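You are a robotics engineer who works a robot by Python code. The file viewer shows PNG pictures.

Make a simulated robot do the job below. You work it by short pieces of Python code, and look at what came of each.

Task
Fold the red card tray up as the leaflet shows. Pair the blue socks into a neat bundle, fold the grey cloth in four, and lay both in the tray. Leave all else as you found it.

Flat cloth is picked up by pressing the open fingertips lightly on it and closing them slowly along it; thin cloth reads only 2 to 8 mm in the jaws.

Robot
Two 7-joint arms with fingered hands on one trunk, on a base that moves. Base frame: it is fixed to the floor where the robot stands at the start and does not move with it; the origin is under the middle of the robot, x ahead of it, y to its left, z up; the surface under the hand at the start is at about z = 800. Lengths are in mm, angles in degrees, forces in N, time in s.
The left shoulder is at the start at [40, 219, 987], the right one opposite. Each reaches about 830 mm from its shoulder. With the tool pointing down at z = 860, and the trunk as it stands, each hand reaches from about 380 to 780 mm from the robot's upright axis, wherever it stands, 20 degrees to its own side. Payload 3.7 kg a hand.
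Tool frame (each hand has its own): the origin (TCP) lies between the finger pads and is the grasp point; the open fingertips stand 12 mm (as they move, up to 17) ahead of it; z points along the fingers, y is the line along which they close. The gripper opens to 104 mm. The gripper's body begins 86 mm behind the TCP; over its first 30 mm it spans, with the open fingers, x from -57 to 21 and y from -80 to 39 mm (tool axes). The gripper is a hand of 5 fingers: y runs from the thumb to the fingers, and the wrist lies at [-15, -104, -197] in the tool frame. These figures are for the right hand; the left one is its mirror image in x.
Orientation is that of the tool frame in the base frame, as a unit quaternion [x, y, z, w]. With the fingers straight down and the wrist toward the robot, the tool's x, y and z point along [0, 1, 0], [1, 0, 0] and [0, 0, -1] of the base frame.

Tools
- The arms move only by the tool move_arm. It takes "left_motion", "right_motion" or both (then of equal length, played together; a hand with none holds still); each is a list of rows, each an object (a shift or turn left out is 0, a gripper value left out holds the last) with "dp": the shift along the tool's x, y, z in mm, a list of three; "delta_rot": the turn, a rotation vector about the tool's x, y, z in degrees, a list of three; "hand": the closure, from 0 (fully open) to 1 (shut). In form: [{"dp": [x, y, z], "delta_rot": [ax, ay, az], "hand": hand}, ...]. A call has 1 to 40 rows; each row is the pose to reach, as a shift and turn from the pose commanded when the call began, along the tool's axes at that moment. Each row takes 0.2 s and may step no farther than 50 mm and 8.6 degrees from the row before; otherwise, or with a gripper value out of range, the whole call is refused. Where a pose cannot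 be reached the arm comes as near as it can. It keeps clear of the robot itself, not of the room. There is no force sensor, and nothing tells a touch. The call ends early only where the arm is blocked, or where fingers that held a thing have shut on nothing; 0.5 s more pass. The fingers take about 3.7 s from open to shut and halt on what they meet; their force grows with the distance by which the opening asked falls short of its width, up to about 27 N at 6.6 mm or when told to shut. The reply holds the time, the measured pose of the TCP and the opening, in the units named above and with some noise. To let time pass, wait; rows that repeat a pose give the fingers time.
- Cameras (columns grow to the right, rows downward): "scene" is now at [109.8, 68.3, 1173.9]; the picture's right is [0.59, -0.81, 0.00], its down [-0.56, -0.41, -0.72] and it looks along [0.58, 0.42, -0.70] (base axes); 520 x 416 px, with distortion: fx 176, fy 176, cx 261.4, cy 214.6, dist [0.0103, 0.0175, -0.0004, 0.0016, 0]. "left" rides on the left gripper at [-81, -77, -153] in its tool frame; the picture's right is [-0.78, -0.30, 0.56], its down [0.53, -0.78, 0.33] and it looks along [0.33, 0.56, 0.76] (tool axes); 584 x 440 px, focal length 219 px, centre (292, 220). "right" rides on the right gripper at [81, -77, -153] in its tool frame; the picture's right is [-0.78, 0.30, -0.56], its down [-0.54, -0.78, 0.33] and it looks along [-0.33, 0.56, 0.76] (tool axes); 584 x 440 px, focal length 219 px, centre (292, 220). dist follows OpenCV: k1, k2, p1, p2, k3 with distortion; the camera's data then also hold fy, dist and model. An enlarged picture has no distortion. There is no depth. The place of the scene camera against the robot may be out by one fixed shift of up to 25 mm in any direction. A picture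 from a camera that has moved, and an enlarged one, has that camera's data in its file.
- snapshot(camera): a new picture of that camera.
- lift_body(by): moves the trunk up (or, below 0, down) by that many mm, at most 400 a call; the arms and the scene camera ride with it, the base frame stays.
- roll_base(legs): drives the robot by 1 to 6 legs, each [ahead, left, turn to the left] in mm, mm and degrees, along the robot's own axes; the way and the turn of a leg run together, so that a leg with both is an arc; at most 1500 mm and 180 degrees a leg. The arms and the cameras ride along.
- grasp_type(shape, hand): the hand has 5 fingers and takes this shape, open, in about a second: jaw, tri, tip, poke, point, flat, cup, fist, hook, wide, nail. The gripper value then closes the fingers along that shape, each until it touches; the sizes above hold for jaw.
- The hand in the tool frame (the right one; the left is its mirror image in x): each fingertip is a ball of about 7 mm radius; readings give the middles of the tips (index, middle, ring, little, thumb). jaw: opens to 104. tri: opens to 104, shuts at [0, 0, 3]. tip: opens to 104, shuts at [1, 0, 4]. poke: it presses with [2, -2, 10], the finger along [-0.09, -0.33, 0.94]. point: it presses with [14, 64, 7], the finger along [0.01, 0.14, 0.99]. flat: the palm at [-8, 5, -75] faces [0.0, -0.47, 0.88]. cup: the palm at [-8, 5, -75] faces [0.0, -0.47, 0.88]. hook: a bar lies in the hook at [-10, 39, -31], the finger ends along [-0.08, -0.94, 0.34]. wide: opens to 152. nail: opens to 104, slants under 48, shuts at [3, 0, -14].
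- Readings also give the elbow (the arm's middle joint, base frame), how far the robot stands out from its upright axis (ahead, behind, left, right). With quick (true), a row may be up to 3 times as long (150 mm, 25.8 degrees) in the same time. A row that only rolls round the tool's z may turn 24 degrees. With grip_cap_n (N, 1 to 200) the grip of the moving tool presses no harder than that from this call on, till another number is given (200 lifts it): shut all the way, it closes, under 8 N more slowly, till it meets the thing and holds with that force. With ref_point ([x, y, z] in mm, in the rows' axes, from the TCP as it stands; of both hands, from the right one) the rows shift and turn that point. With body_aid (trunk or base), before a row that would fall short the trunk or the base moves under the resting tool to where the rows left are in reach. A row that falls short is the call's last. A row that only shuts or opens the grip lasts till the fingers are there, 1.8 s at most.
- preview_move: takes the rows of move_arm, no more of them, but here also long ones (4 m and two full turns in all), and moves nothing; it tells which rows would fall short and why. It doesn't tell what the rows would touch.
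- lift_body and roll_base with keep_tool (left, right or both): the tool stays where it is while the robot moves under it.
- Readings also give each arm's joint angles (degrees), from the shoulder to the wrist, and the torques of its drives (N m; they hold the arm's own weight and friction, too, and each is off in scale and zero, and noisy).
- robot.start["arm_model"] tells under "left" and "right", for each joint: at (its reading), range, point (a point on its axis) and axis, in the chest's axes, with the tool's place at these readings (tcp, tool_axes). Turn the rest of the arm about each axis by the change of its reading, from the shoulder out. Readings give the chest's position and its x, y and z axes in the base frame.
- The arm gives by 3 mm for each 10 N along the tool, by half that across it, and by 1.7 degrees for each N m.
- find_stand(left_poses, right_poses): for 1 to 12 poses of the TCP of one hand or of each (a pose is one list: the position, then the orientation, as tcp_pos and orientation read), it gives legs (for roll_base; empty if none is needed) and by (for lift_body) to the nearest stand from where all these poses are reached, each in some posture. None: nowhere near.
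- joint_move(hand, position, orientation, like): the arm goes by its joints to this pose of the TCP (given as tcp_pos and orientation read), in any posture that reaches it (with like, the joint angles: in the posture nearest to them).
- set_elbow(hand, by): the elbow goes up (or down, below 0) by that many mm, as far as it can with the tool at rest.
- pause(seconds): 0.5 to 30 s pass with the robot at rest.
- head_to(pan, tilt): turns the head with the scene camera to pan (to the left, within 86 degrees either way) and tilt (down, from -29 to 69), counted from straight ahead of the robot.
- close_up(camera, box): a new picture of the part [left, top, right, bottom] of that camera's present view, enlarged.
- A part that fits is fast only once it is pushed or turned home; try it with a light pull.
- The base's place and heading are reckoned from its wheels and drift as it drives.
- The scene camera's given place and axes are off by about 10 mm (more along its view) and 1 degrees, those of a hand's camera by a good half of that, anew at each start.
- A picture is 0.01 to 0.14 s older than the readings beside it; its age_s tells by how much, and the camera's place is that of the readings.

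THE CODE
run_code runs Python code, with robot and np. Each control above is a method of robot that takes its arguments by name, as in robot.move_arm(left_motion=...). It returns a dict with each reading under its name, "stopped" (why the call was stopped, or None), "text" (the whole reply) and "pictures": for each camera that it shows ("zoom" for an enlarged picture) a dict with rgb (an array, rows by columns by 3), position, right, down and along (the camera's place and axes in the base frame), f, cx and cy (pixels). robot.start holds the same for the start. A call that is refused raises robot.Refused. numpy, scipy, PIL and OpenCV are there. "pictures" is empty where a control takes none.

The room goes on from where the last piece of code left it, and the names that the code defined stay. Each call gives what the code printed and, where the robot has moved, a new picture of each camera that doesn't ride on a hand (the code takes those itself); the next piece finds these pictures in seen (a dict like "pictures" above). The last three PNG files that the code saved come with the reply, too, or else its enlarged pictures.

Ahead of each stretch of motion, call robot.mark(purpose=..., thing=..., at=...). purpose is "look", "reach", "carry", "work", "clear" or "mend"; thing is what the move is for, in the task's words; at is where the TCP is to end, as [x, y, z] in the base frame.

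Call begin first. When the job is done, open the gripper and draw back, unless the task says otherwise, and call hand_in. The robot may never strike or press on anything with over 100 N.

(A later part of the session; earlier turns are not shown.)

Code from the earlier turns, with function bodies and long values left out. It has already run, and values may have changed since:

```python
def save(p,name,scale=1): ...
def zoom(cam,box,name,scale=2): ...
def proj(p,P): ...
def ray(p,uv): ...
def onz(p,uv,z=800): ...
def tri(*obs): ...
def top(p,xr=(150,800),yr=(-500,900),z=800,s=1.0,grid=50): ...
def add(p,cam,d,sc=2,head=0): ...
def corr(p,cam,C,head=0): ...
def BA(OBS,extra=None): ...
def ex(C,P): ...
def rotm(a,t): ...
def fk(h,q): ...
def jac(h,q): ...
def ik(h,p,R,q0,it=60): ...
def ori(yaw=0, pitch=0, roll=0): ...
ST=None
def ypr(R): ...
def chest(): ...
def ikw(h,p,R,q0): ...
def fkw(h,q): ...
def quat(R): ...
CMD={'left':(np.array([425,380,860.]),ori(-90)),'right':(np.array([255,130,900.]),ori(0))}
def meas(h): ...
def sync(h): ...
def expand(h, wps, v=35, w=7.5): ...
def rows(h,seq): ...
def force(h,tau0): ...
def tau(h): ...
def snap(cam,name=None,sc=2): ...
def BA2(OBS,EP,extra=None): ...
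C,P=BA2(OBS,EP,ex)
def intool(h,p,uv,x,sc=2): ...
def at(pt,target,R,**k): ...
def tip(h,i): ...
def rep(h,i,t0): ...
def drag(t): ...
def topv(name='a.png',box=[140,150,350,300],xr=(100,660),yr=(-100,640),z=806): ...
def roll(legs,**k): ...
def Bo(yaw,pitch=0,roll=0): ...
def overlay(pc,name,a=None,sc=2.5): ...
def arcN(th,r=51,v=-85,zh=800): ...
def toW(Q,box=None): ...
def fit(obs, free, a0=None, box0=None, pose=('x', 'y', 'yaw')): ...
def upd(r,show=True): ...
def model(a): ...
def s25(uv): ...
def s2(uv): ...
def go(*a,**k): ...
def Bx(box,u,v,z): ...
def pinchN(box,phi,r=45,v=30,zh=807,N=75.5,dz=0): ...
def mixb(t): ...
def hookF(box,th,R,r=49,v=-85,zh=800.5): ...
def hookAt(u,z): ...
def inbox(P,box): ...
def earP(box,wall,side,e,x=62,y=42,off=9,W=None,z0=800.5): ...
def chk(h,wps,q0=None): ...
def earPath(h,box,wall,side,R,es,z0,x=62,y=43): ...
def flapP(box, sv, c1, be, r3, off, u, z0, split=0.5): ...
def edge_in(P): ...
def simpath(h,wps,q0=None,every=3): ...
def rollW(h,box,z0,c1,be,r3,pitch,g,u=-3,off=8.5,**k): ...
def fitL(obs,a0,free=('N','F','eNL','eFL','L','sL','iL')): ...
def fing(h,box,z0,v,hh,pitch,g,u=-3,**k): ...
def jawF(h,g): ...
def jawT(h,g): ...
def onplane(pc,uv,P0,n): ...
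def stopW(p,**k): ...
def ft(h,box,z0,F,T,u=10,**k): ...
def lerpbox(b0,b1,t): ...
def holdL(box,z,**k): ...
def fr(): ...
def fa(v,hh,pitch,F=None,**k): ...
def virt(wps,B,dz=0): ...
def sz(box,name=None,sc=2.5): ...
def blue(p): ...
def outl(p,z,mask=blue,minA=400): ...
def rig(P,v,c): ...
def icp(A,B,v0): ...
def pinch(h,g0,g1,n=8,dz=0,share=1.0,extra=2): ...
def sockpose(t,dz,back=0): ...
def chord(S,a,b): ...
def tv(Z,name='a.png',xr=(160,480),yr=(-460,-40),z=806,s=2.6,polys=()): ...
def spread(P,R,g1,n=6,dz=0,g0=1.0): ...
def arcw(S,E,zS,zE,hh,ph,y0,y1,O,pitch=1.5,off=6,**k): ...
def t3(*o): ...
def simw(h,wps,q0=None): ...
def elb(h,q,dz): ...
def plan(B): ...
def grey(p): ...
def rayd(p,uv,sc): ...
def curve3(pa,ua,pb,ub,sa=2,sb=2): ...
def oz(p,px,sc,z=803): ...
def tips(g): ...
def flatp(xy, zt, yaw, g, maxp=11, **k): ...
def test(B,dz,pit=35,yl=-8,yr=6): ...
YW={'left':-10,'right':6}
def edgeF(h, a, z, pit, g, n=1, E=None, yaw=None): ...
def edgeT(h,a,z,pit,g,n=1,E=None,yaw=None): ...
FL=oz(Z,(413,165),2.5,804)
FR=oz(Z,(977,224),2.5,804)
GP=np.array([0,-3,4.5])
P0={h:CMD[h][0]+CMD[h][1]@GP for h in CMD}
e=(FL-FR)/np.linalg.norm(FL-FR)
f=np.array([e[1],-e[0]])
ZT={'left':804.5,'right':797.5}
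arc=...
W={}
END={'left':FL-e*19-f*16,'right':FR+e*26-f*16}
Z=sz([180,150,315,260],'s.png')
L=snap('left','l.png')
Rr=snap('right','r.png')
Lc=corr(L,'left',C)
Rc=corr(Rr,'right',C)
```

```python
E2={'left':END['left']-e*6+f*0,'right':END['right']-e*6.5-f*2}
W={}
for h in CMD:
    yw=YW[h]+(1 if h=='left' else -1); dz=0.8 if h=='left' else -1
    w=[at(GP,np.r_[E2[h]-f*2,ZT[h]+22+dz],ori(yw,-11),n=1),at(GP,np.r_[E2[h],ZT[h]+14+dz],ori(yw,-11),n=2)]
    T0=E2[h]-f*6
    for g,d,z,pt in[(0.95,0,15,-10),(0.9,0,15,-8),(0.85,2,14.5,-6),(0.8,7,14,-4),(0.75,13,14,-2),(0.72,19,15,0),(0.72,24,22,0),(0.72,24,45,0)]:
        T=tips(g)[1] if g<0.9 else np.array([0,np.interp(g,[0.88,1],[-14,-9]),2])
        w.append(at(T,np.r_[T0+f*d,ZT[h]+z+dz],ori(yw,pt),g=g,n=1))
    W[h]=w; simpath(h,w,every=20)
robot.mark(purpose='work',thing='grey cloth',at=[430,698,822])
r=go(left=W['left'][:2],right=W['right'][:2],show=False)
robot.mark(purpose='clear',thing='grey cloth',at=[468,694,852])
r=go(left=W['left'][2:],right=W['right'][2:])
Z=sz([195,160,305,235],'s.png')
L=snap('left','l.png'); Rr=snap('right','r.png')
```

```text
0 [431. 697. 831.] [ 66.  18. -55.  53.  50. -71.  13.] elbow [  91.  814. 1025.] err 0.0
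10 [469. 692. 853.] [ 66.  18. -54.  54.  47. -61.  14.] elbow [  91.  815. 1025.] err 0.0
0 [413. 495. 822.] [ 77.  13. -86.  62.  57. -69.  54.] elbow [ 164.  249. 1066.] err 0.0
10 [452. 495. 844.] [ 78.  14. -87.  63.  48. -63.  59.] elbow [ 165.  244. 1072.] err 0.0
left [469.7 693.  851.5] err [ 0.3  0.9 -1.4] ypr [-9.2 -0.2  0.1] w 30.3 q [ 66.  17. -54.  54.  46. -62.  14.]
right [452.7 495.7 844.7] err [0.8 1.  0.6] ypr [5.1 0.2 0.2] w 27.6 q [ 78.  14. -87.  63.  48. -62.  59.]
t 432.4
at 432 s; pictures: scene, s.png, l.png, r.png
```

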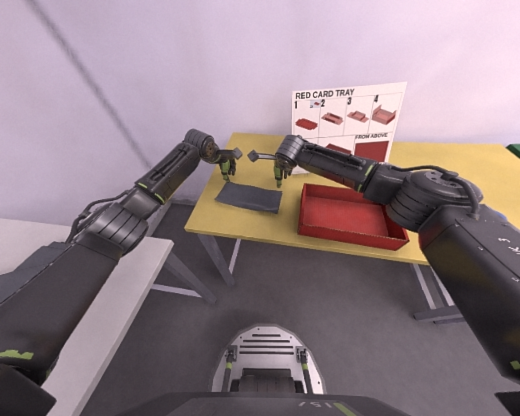

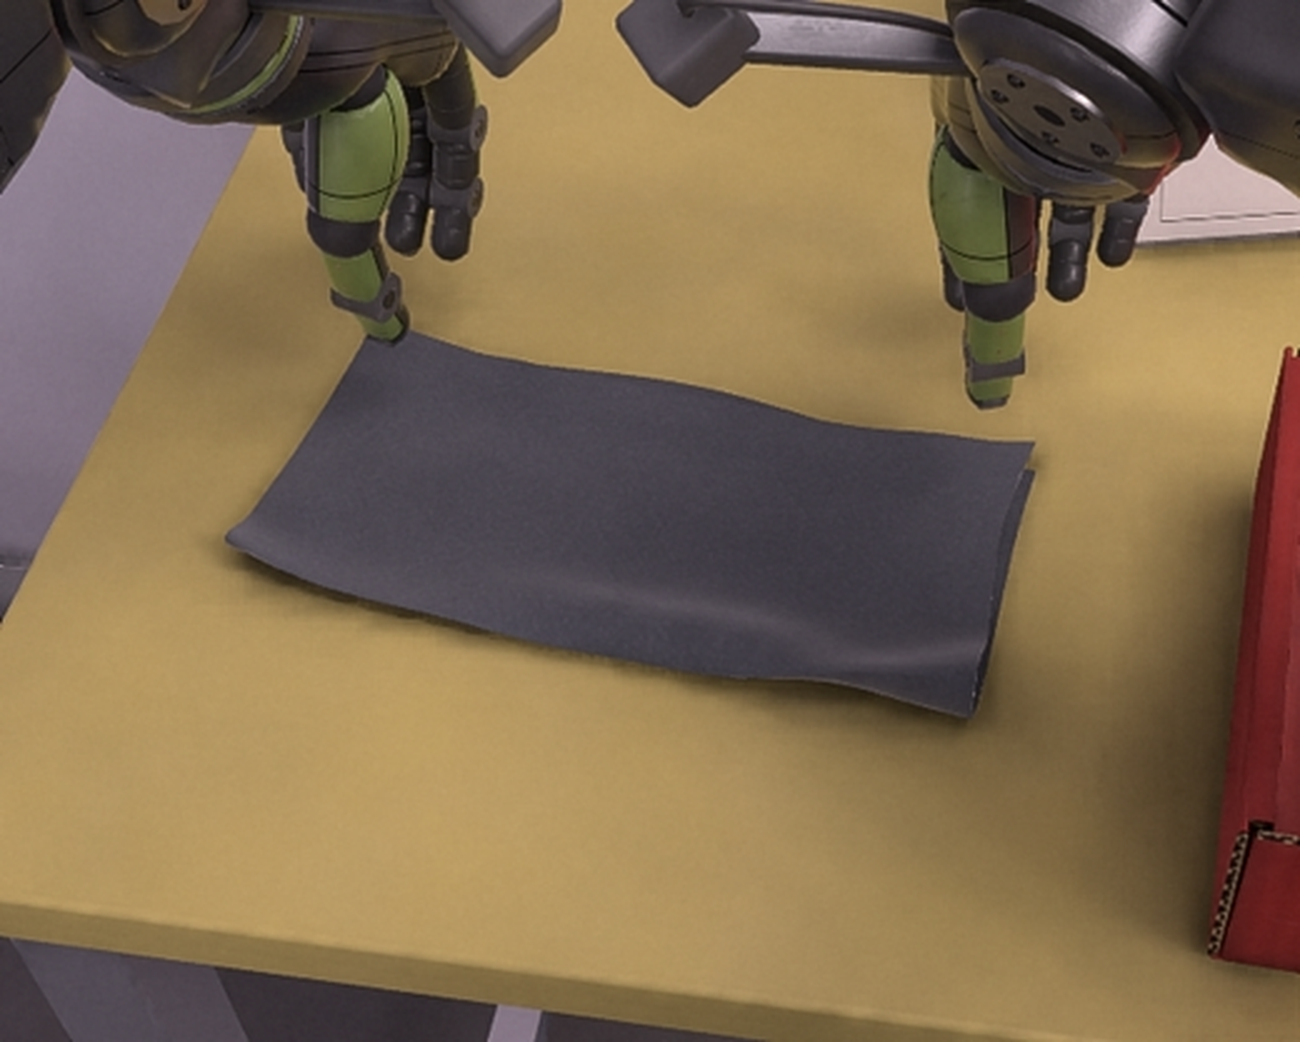

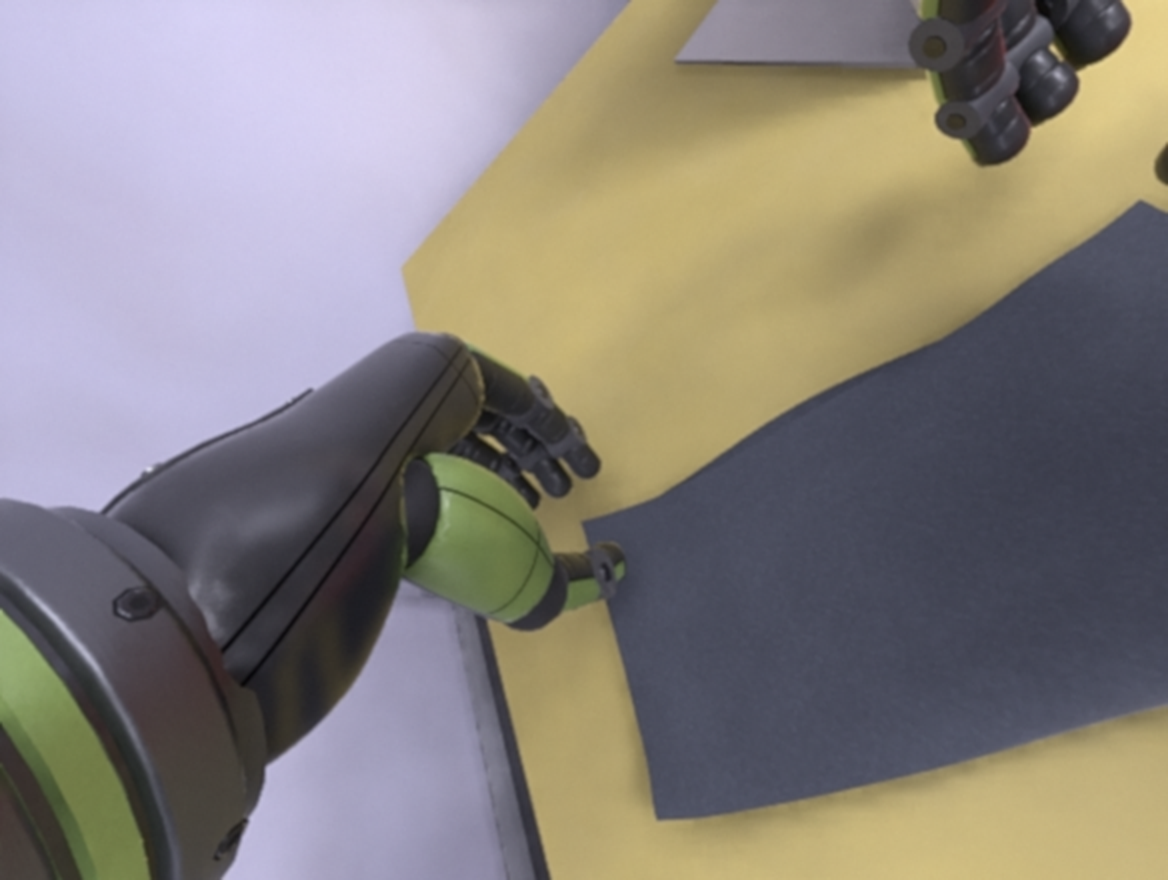

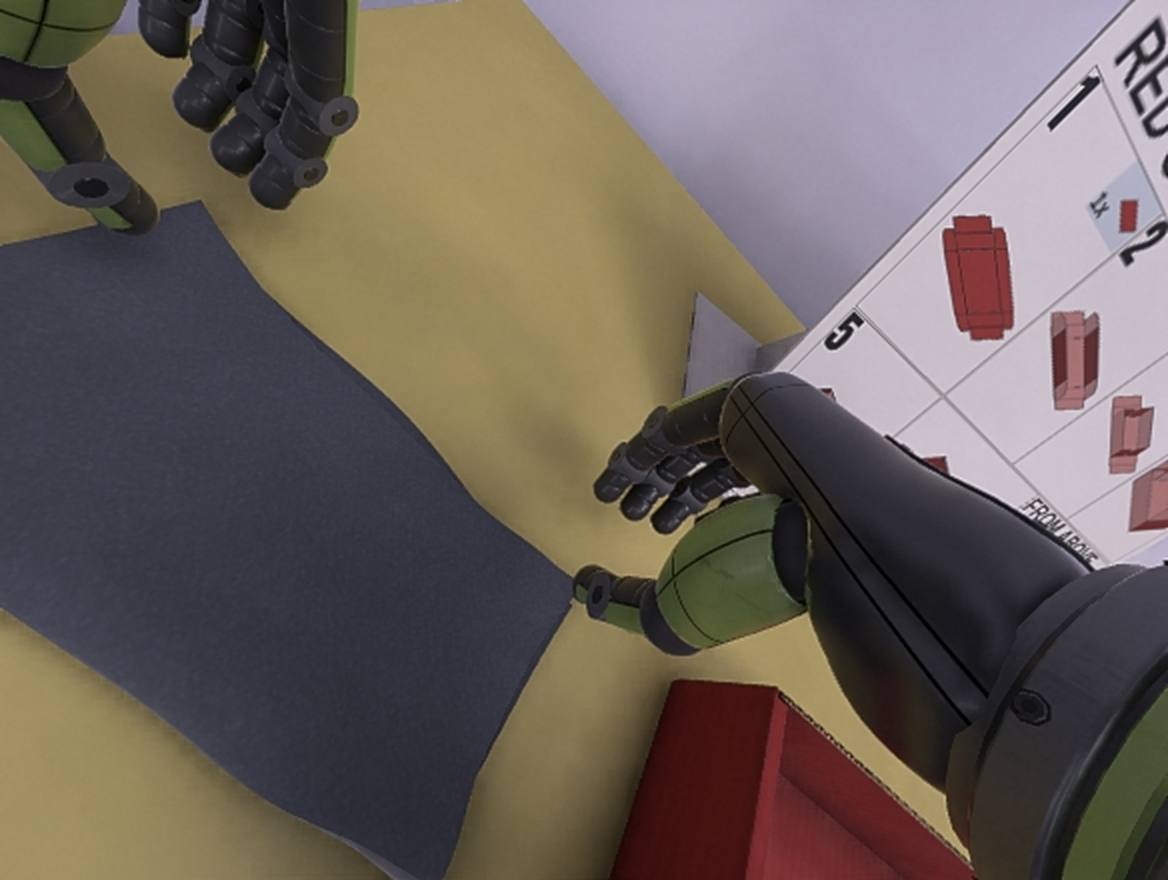

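```python
tv(Z,'a.png',xr=(200,520),yr=(400,820),z=806,s=2.7)
Lc=corr(L,'left',C); Rc=corr(Rr,'right',C)
print('FLtop',t3((Lc,(583,522),2),(Rc,(201,200),2)),'FRtop',t3((Lc,(1141,200),2),(Z,(1034,443),2.5)),'FRbot',oz(Z,(1034,470),2.5,804),'foldL',t3((Lc,(657,819),2),(Z,(226,541),2.5)),'foldR',oz(Z,(972,717),2.5,807))
z2=zoom('right',[170,270,310,440],'zr.png',2)
Z4=sz([262,183,292,218],'s.png',2)
```

```text
FLtop [498. 716. 799.] FRtop [451. 470. 799.] FRbot [430.4 471. ] foldL [375. 737. 811.] foldR [321.4 488.5]
at 432 s; pictures: a.png, zr.png, s.png
```

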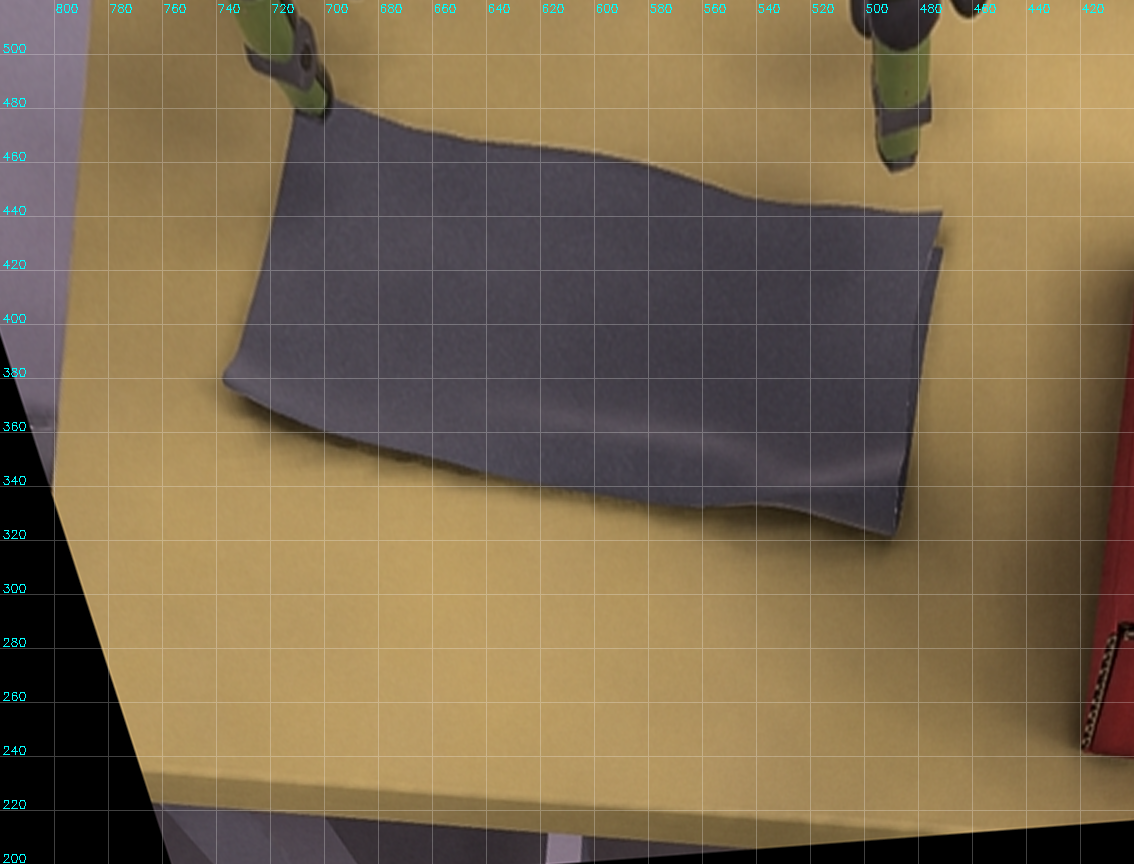

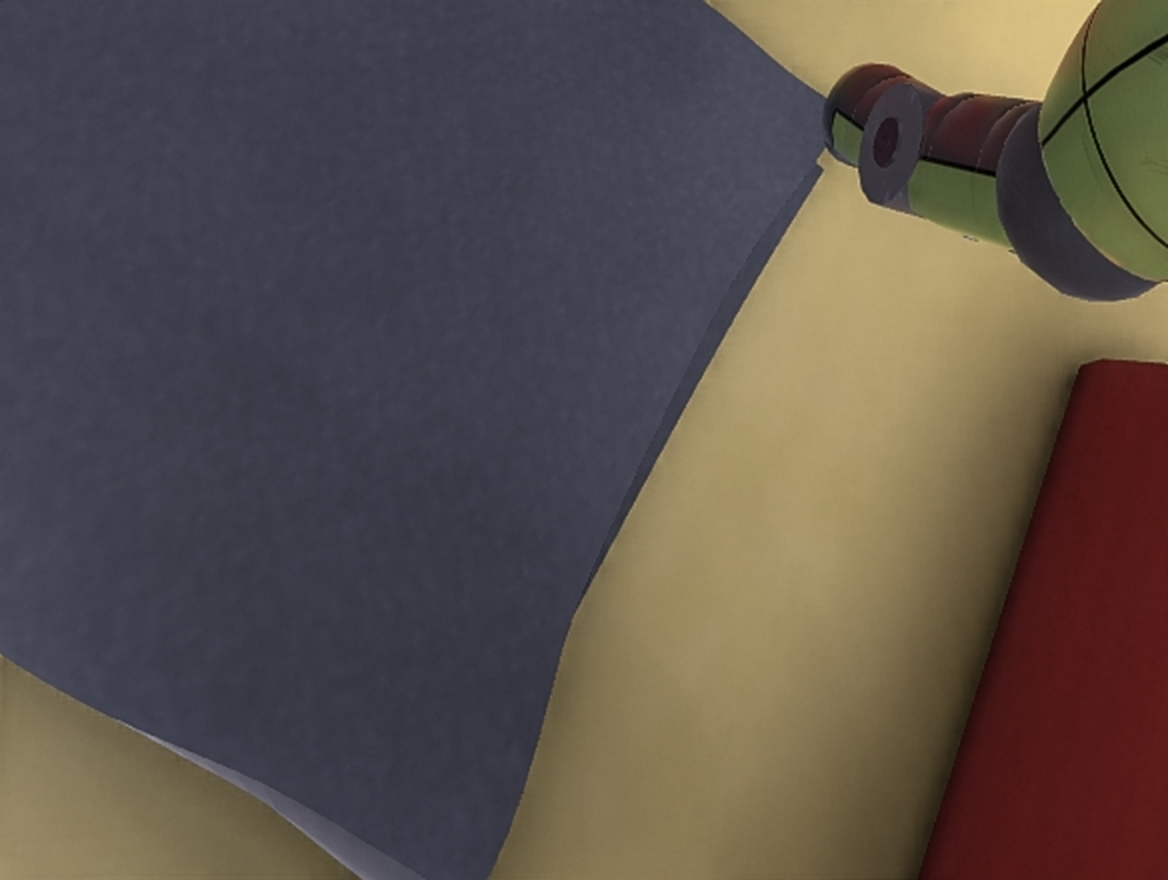

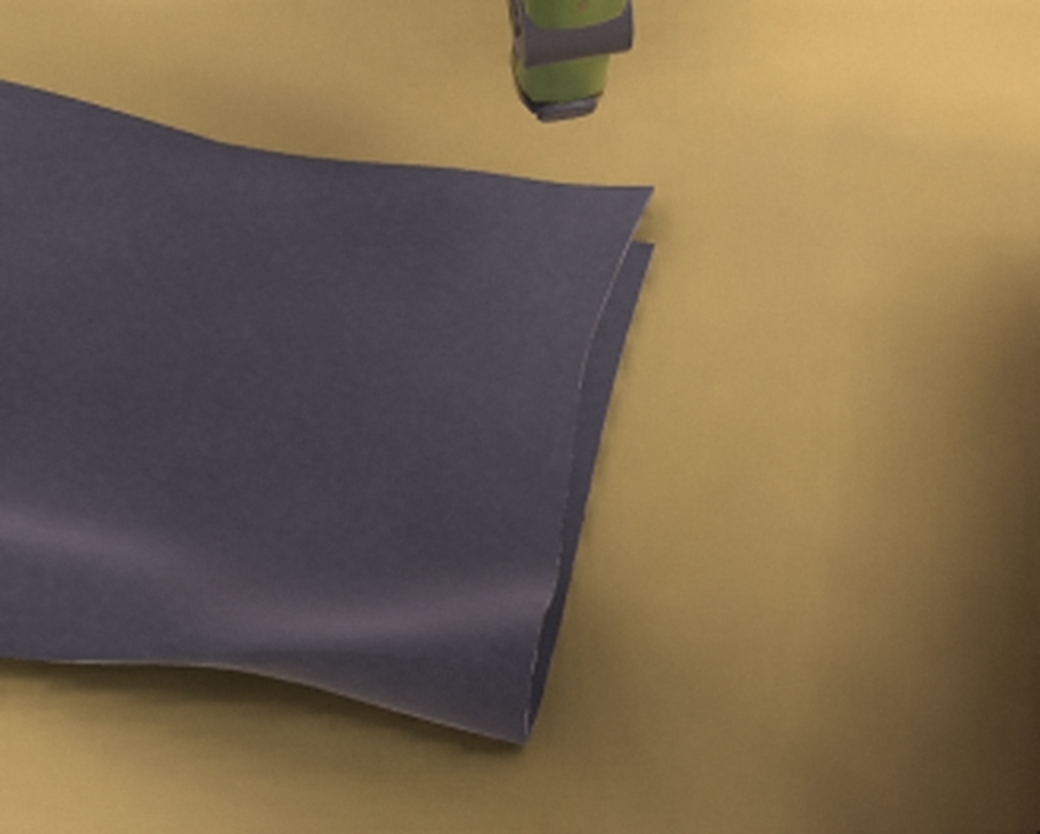

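```python
gS=0.72; FS=tips(gS)[0]
cL=np.array([420,690.]); cR=np.array([388,524.]); th=-85
R2=lambda a: rotm([0,0,1],np.radians(a))[:2,:2]
cLf=np.array([198,602.])+R2(th)@(cL-[381,480]); print(cLf)
IL=FS+[-6,0,0]
def swing(t,zl,zr,n=1):
    a=th*t; pl=cL+(cLf-cL)*[t**4,t]+[9*np.sin(np.pi*t),0]; pr=pl-R2(a)@(cL-cR)
    return at(IL,np.r_[pl,zl],ori(0+a,-6,-10),g=gS,n=n),at(FS,np.r_[pr,zr],ori(78+a,-6),g=gS,n=n)
print(ori(0,0,-10)@[0,0,-197])
a0=swing(0,835,835,10); a1=swing(0,822,815,2)
SW=[swing(t,813.5,806.3) for t in np.linspace(0,1,16)]
ql=simpath('left',[a0[0],a1[0]]+[s[0] for s in SW],every=6); qr=simpath('right',[a0[1],a1[1]]+[s[1] for s in SW],every=6)
```

```text
[410.6 581.5]
[  0.   34.2 194. ]
0 [462. 693. 852.] [ 65.  19. -53.  57.  46. -63.  16.] elbow [  87.  820. 1020.] err 0.0
6 [420. 695. 844.] [ 60.  25. -51.  69.  47. -68.  27.] elbow [  63.  850. 1000.] err 0.0
12 [398. 697. 819.] [ 55.  27. -50.  73.  47. -68.  31.] elbow [ 47. 860. 984.] err 0.0
18 [414. 664. 819.] [ 63.  18. -50.  49.  69. -68. -18.] elbow [  86.  815. 1012.] err 0.0
24 [420. 626. 819.] [ 64.   8. -40.  41.  69. -85. -53.] elbow [ 30. 835. 943.] err 0.879
27 [415. 604. 819.] [ 3900. -1585.  1944.  1697. -1194. -1016. -4633.] elbow [ 125.  714. 1070.] err 0.248
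0 [445. 496. 844.] [ 78.  16. -87.  65.  51. -60.  51.] elbow [ 164.  233. 1072.] err 0.0
6 [404. 501. 842.] [ 77.  20. -83.  64.  81. -54.  -8.] elbow [ 160.  210. 1069.] err 0.0
12 [384. 503. 813.] [ 73.  16. -80.  56.  93. -60. -40.] elbow [ 159.  229. 1051.] err 0.0
18 [294. 512. 813.] [ 74.  27. -90.  95.  57. -58.  36.] elbow [ 146.  169. 1056.] err 0.0
24 [234. 567. 813.] [ 70.  14. -90. 101.  39. -86.  84.] elbow [ 153.  244. 1028.] err 0.0
27 [221. 601. 813.] [ 68.   3. -88.  94.  37. -98. 100.] elbow [ 148.  304. 1017.] err 0.0
at 432 s; pictures: none, as the robot has not moved
```

```python
def swing(t,zl,zr,n=1):
    a=th*t; pl=cL+(cLf-cL)*[t**4,t]+[6*np.sin(np.pi*t),0]; pr=pl-R2(a)@(cL-cR)
    return at(IL,np.r_[pl,zl],ori(-8-66*t,-6,7+7*t),g=gS,n=n),at(FS,np.r_[pr,zr],ori(74-72*t,-6),g=gS,n=n)
a0=swing(0,835,835,10); a1=swing(0,822,815,2)
SW=[swing(t,813.5,806.3) for t in np.linspace(0,1,16)]
ql=simpath('left',[a0[0],a1[0]]+[s[0] for s in SW],every=5); qr=simpath('right',[a0[1],a1[1]]+[s[1] for s in SW],every=9)
for s in SW[::5]: print('cams',np.round(s[0]['p']+s[0]['R']@[-81,-77,-153]),np.round(s[1]['p']+s[1]['R']@[81,-77,-153]),'lcam in right tool',np.round(s[1]['R'].T@(s[0]['p']+s[0]['R']@[-81,-77,-153]-s[1]['p'])))
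r=go(left=[a0[0],a1[0]]+[s[0] for s in SW],right=[a0[1],a1[1]]+[s[1] for s in SW],preview=True)
```

```text
0 [462. 693. 852.] [ 65.  18. -54.  57.  45. -63.  15.] elbow [  88.  819. 1021.] err 0.0
5 [428. 696. 846.] [ 63.  22. -56.  67.  42. -70.  21.] elbow [  75.  838. 1012.] err 0.0
10 [400. 698. 836.] [ 61.  25. -58.  74.  40. -74.  24.] elbow [  66.  849. 1005.] err 0.0
15 [406. 681. 821.] [ 61.  23. -59.  71.  45. -68.  10.] elbow [  68.  842. 1003.] err 0.0
20 [413. 650. 821.] [ 63.  21. -60.  66.  57. -63. -16.] elbow [  78.  829. 1009.] err 0.0
25 [413. 617. 821.] [ 64.  17. -60.  60.  68. -63. -42.] elbow [  88.  811. 1013.] err 0.0
27 [409. 603. 821.] [ 65.  16. -60.  58.  72. -64. -53.] elbow [  91.  803. 1014.] err 0.0
0 [445. 496. 844.] [ 78.  16. -87.  65.  51. -60.  52.] elbow [ 164.  233. 1072.] err 0.0
9 [382. 503. 841.] [ 76.  18. -81.  61.  92. -60. -31.] elbow [ 161.  218. 1066.] err 0.0
18 [291. 512. 813.] [ 74.  28. -90.  96.  58. -57.  35.] elbow [ 145.  168. 1056.] err 0.0
27 [221. 598. 813.] [ 68.   6. -89.  97.  37. -93.  93.] elbow [ 150.  287. 1019.] err 0.0
cams [325. 609. 970.] [288. 467. 973.] lcam in right tool [  84.   69. -165.]
cams [303. 609. 966.] [203. 512. 973.] lcam in right tool [  67.   62. -161.]
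cams [289. 619. 962.] [158. 590. 973.] lcam in right tool [  50.   54. -156.]
cams [281. 632. 957.] [158. 677. 973.] lcam in right tool [  32.   45. -150.]
every row is in reach
left fingertips at the last pose, as now bent (base frame): [[411.0, 582.0, 813.0], [427.0, 586.0, 817.0], [442.0, 590.0, 825.0], [454.0, 590.0, 840.0], [404.0, 626.0, 820.0]]
right fingertips at the last pose, as now bent (base frame): [[241.0, 605.0, 807.0], [242.0, 588.0, 807.0], [244.0, 571.0, 810.0], [248.0, 556.0, 822.0], [199.0, 597.0, 812.0]]
at 432 s; pictures: scene
```

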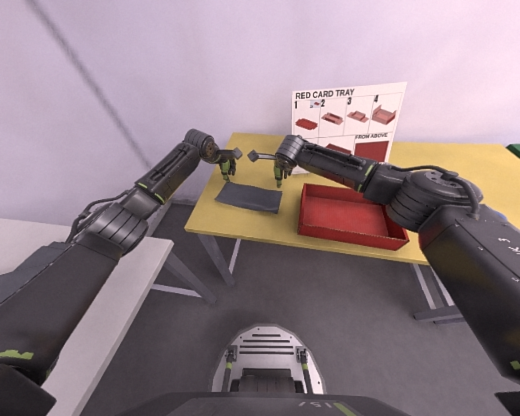

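```python
def swing(t,zl,zr,n=1):
    a=th*t; pl=cL+(cLf-cL)*[t**4,t]+[6*np.sin(np.pi*t),0]; pr=pl-R2(a)@(cL-cR)
    return at(IL,np.r_[pl,zl],ori(-8-70*t,-5,7+3*t),g=gS,n=n),at(FS,np.r_[pr,zr],ori(74-72*t,-3.5),g=gS,n=n)
a0=swing(0,835,835,10); a1=swing(0,823,816,2)
SW=[swing(t,813.5,806.3) for t in np.linspace(0,1,16)]
s=SW[-1]; print(np.round(s[1]['R'].T@(s[0]['p']+s[0]['R']@[-81,-77,-153]-s[1]['p'])))
ql=simpath('left',[a0[0],a1[0]]+[s[0] for s in SW],every=40)
robot.mark(purpose='reach',thing='grey cloth',at=[384,503,813])
r=go(left=[a0[0],a1[0]],right=[a0[1],a1[1]])
tL=np.array(ST['left_joint torques']); tR=np.array(ST['right_joint torques'])
s=swing(0,813.5,806.3,3)
r=go(left=[s[0]],right=[s[1]])
rep('left',0,tL); rep('right',0,tR)
L=snap('left','l.png'); Rr=snap('right','r.png')
```

```text
[  44.   65. -156.]
0 [462. 693. 852.] [ 65.  19. -54.  57.  45. -63.  15.] elbow [  88.  819. 1021.] err 0.0
27 [411. 604. 821.] [ 66.  13. -58.  49.  78. -68. -62.] elbow [  99.  787. 1021.] err 0.0
left [399.5 698.8 828.4] err [ 0.   0.4 -1.4] ypr [-8.  -5.3  7. ] w 30.3 q [ 61.  25. -59.  75.  40. -72.  26.]
right [382.2 504.6 821.5] err [ 0.2  1.5 -0. ] ypr [74.3 -3.3 -0.2] w 27.6 q [ 73.  20. -80.  61.  92. -57. -34.]
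t 435.4
left [400.3 698.2 820.8] err [ 0.8 -0.2  0.5] ypr [-8.  -5.1  7. ] w 30.3 q [ 60.  25. -59.  74.  39. -71.  26.]
right [382.6 504.  812.9] err [0.6 0.9 1.1] ypr [74.3 -3.3 -0.2] w 27.6 q [ 72.  19. -80.  60.  92. -56. -35.]
t 436.4
e [ 0.8 -0.2  0.5] F [0.3 0.5 2.7] tip [420.3 689.9 814.5] [ -5.9  21.4   3.7   0.2 -21.9   2.4] ypr [-8.  -5.1  7. ]
e [0.6 0.9 1.1] F [-0.  -1.3  0.9] tip [382.5 525.8 808. ] [  6.   21.2   3.7   0.3 -21.8   2.6] ypr [74.3 -3.3 -0.2]
at 436 s; pictures: scene, l.png, r.png
```

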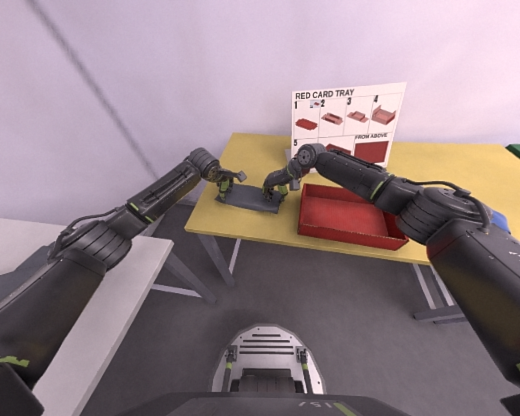

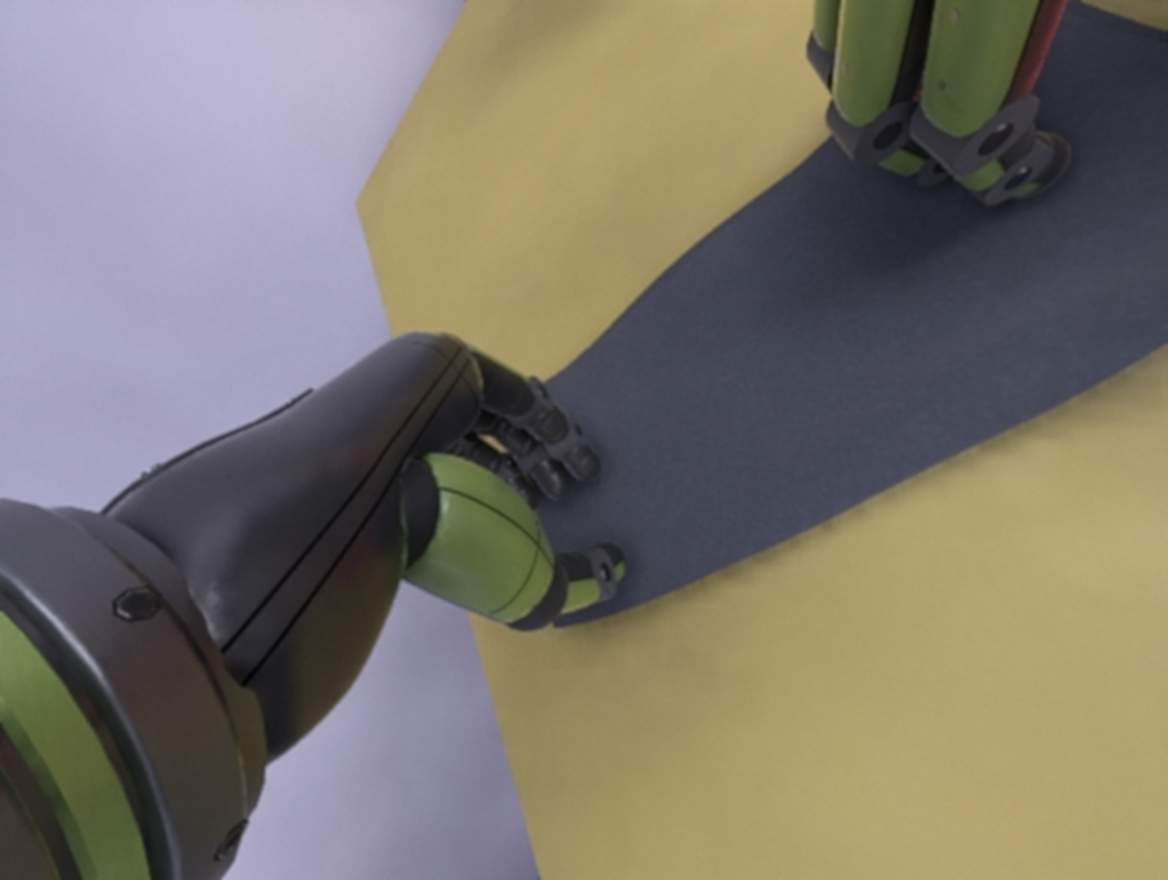

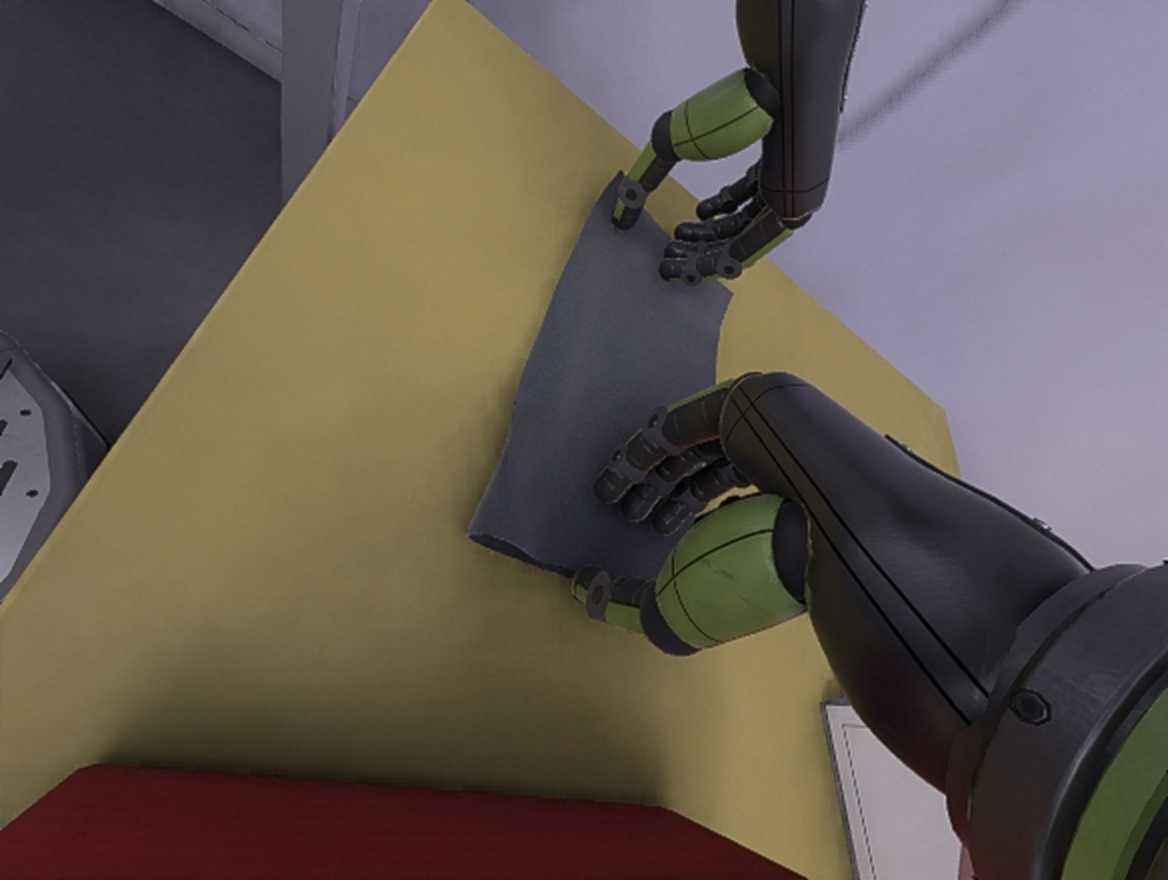

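```python
SW=[swing(t,813.5,805.0) for t in np.linspace(0,1,16)]
robot.mark(purpose='work',thing='grey cloth',at=[221,598,811])
r=go(left=[s[0] for s in SW[:8]],right=[s[1] for s in SW[:8]])
rep('left',0,tL); rep('right',0,tR)
Z=sz([185,160,310,255],'s.png')
L=snap('left','l.png'); Rr=snap('right','r.png')
```

```text
left [413.4 658.1 821.5] err [0.7 0.7 1.1] ypr [-40.7  -4.9   8.4] w 29.1 q [ 63.  21. -59.  65.  58. -63. -14.]
right [278.4 518.5 810.8] err [-0.   0.6  0.3] ypr [40.6 -3.2 -0.1] w 27.9 q [ 70.  28. -87. 101.  48. -60.  44.]
t 438.5
e [0.7 0.7 1.1] F [0.8 2.  3.6] tip [425.8 640.4 815.2] [ -5.9  21.4   3.7   0.2 -21.9   2.4] ypr [-40.7  -4.9   8.4]
e [-0.   0.6  0.3] F [-2.9 -2.6  5.7] tip [290.4 536.7 805.9] [  6.   21.2   3.7   0.3 -21.8   2.6] ypr [40.6 -3.2 -0.1]
at 438 s; pictures: scene, s.png, l.png, r.png
```

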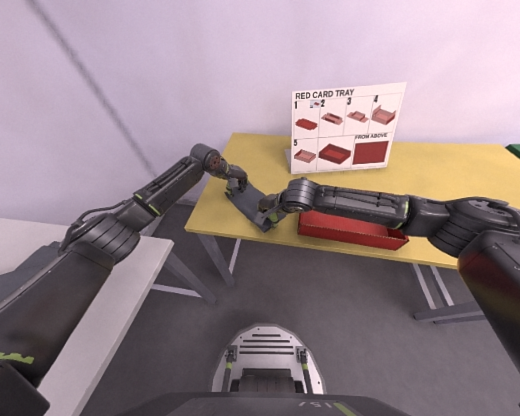

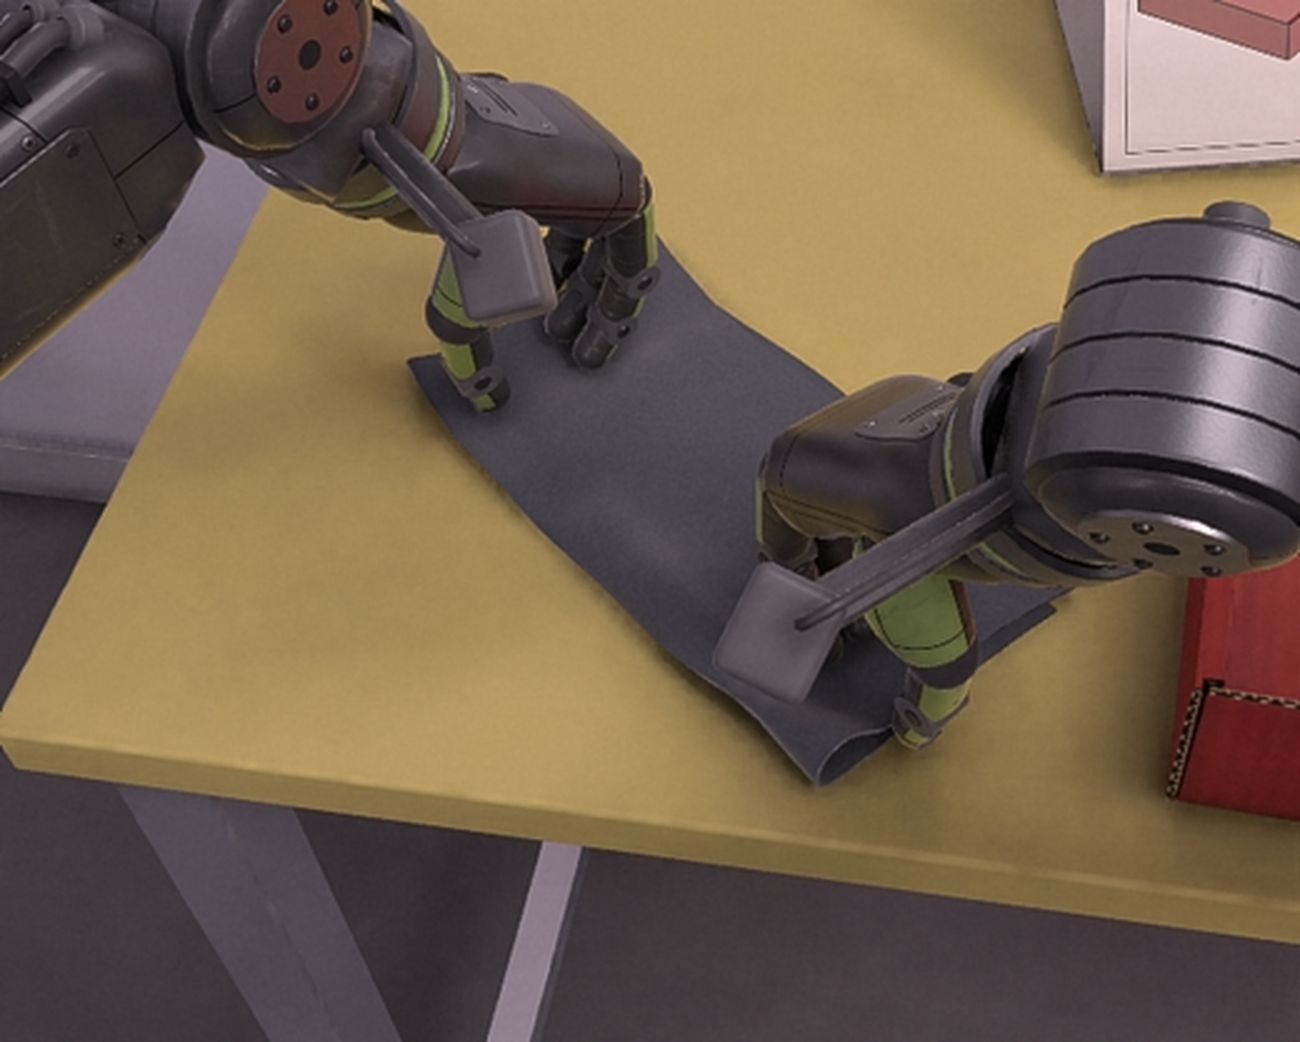

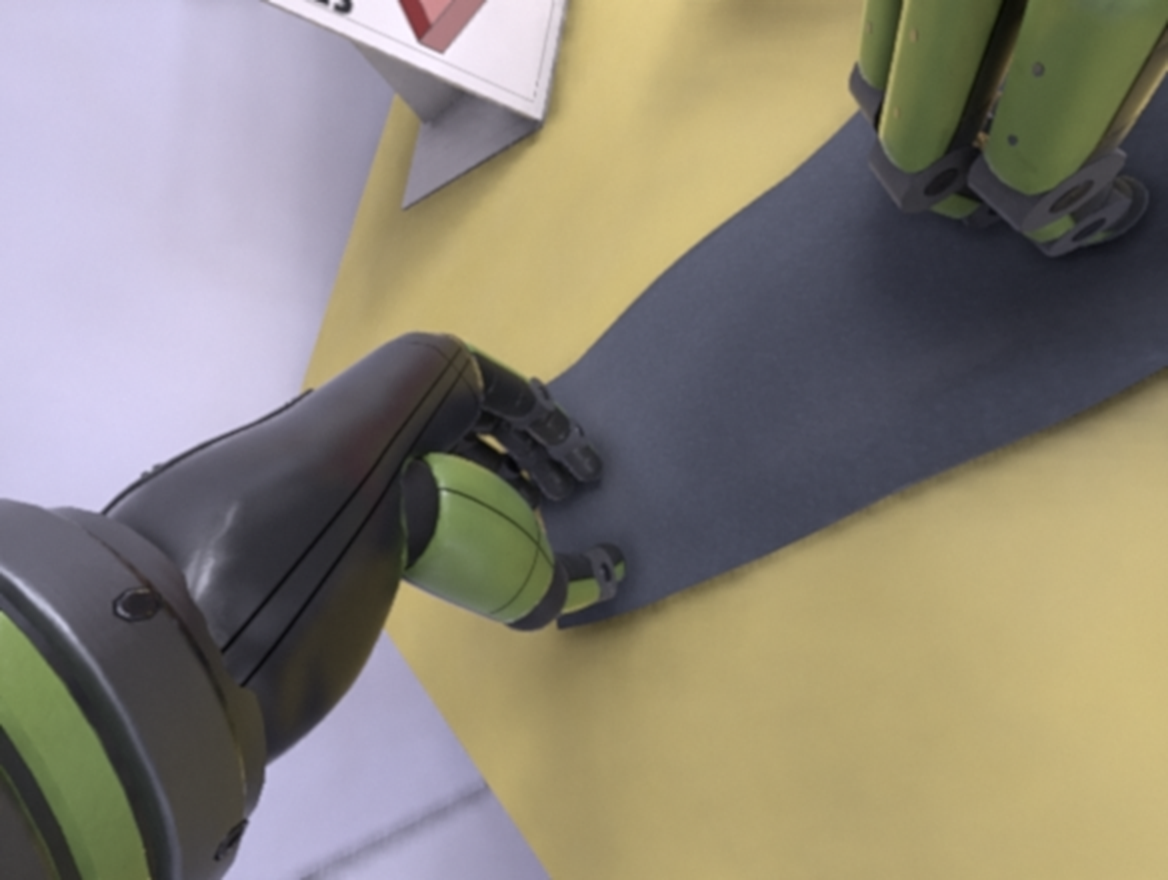

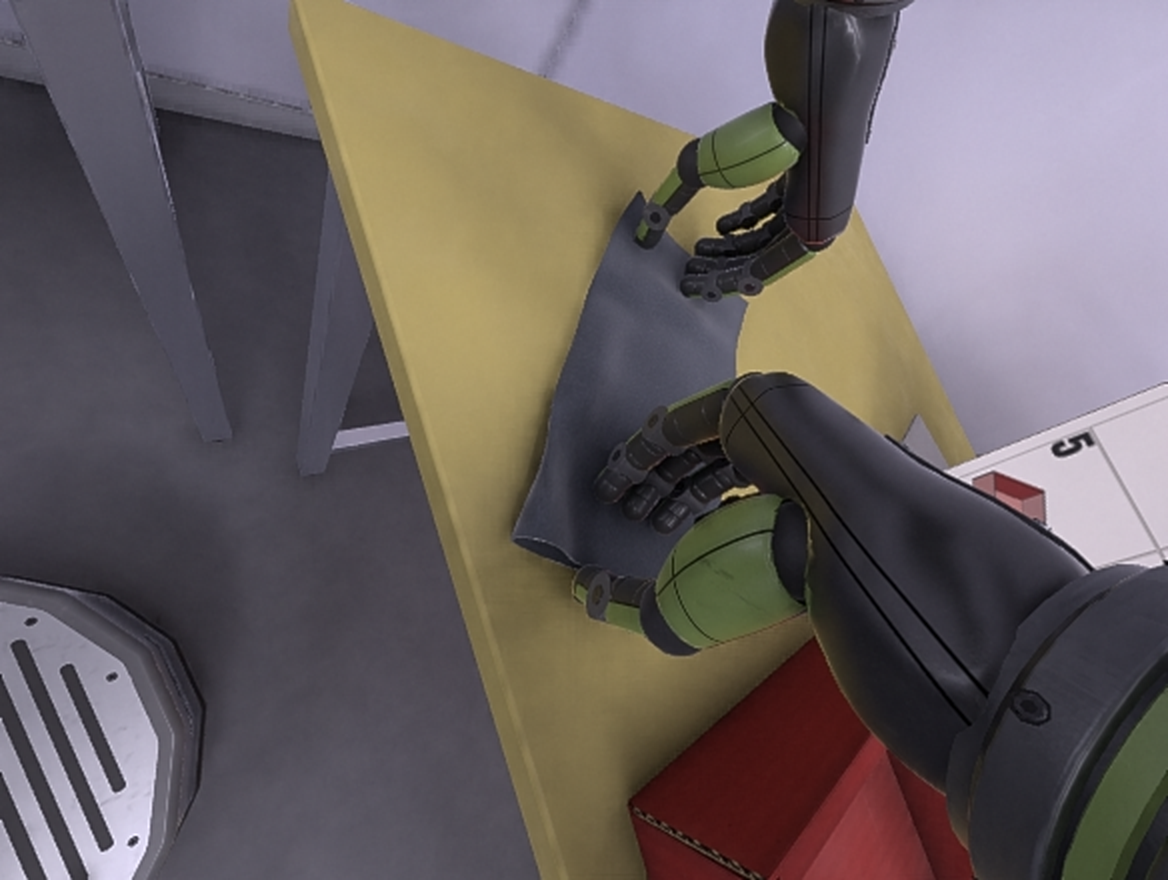

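```python
Rc=corr(Rr,'right',C)
A=oz(Z,(820,785),2.5,807); B=oz(Z,(1056,610),2.5,804); print(A,B,t3((Z,(820,785),2.5),(Rc,(513,541),2)))
t=7/15; pl=cL+(cLf-cL)*[t**4,t]+[6*np.sin(np.pi*t),0]; pr=pl-R2(th*t)@(cL-cR); print('contact',pr,'end dir',np.degrees(np.arctan2(*(B-A)[::-1])),'plan',-9+th*t)
ee=(B-A)/np.linalg.norm(B-A); print('contact from fold corner along end',(pr-A)@ee,'inward',(pr-A)@[-ee[1],ee[0]],'len',np.linalg.norm(B-A))
```

```text
[238.1 530.8] [316.6 454.9] [237. 530. 810.]
contact [294.9 532. ] end dir -44.03526587859171 plan -48.666666666666664
contact from fold corner along end 40.02813037797665 inward 40.35499677842436 len 109.19276532811138
at 438 s; pictures: none, as the robot has not moved
```

```python
WL=[];WR=[]
for k,t in enumerate(np.linspace(0,1,16)[8:]):
    s=(k+1)/8; a=th*t-4*s; pl=cL+(cLf-cL)*[t**4,t]+[6*np.sin(np.pi*t),0]+np.array([-3.5,1])*s*s; pr=pl-R2(a)@(cL-cR)
    WL.append(at(IL,np.r_[pl,813.8],ori(-8-70*t,-5,7+3*t),g=gS,n=1)); WR.append(at(FS,np.r_[pr,804.0],ori(74-72*t,-3.5),g=gS,n=1))
print(pl,pr)
r=go(left=WL,right=WR)
rep('left',0,tL); rep('right',0,tR)
Z=sz([185,160,310,265],'s.png')
L=snap('left','l.png'); Rr=snap('right','r.png')
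```

```text
[407.1 582.5] [240.6 611.5]
left [408.2 605.1 821.9] err [0.5 0.6 1. ] ypr [-77.9  -4.7  10.1] w 29.7 q [ 66.  13. -57.  51.  77. -68. -61.]
right [218.1 611.  811.7] err [-0.8  0.2  2.2] ypr [ 1.8 -3.1  0.2] w 27.9 q [ 65.   4. -87.  96.  31. -96.  92.]
t 440.6
e [0.5 0.6 1. ] F [2.6 3.  2. ] tip [407.4 583.4 814.6] [ -6.2  21.6   4.5   0.2 -21.9   2.4] ypr [-77.9  -4.7  10.1]
e [-0.8  0.2  2.2] F [ 0.  -1.8  5.8] tip [238.9 617.7 806.9] [  6.   21.2   3.7   0.6 -22.9   3.8] ypr [ 1.8 -3.1  0.2]
at 441 s; pictures: scene, s.png, l.png, r.png
```

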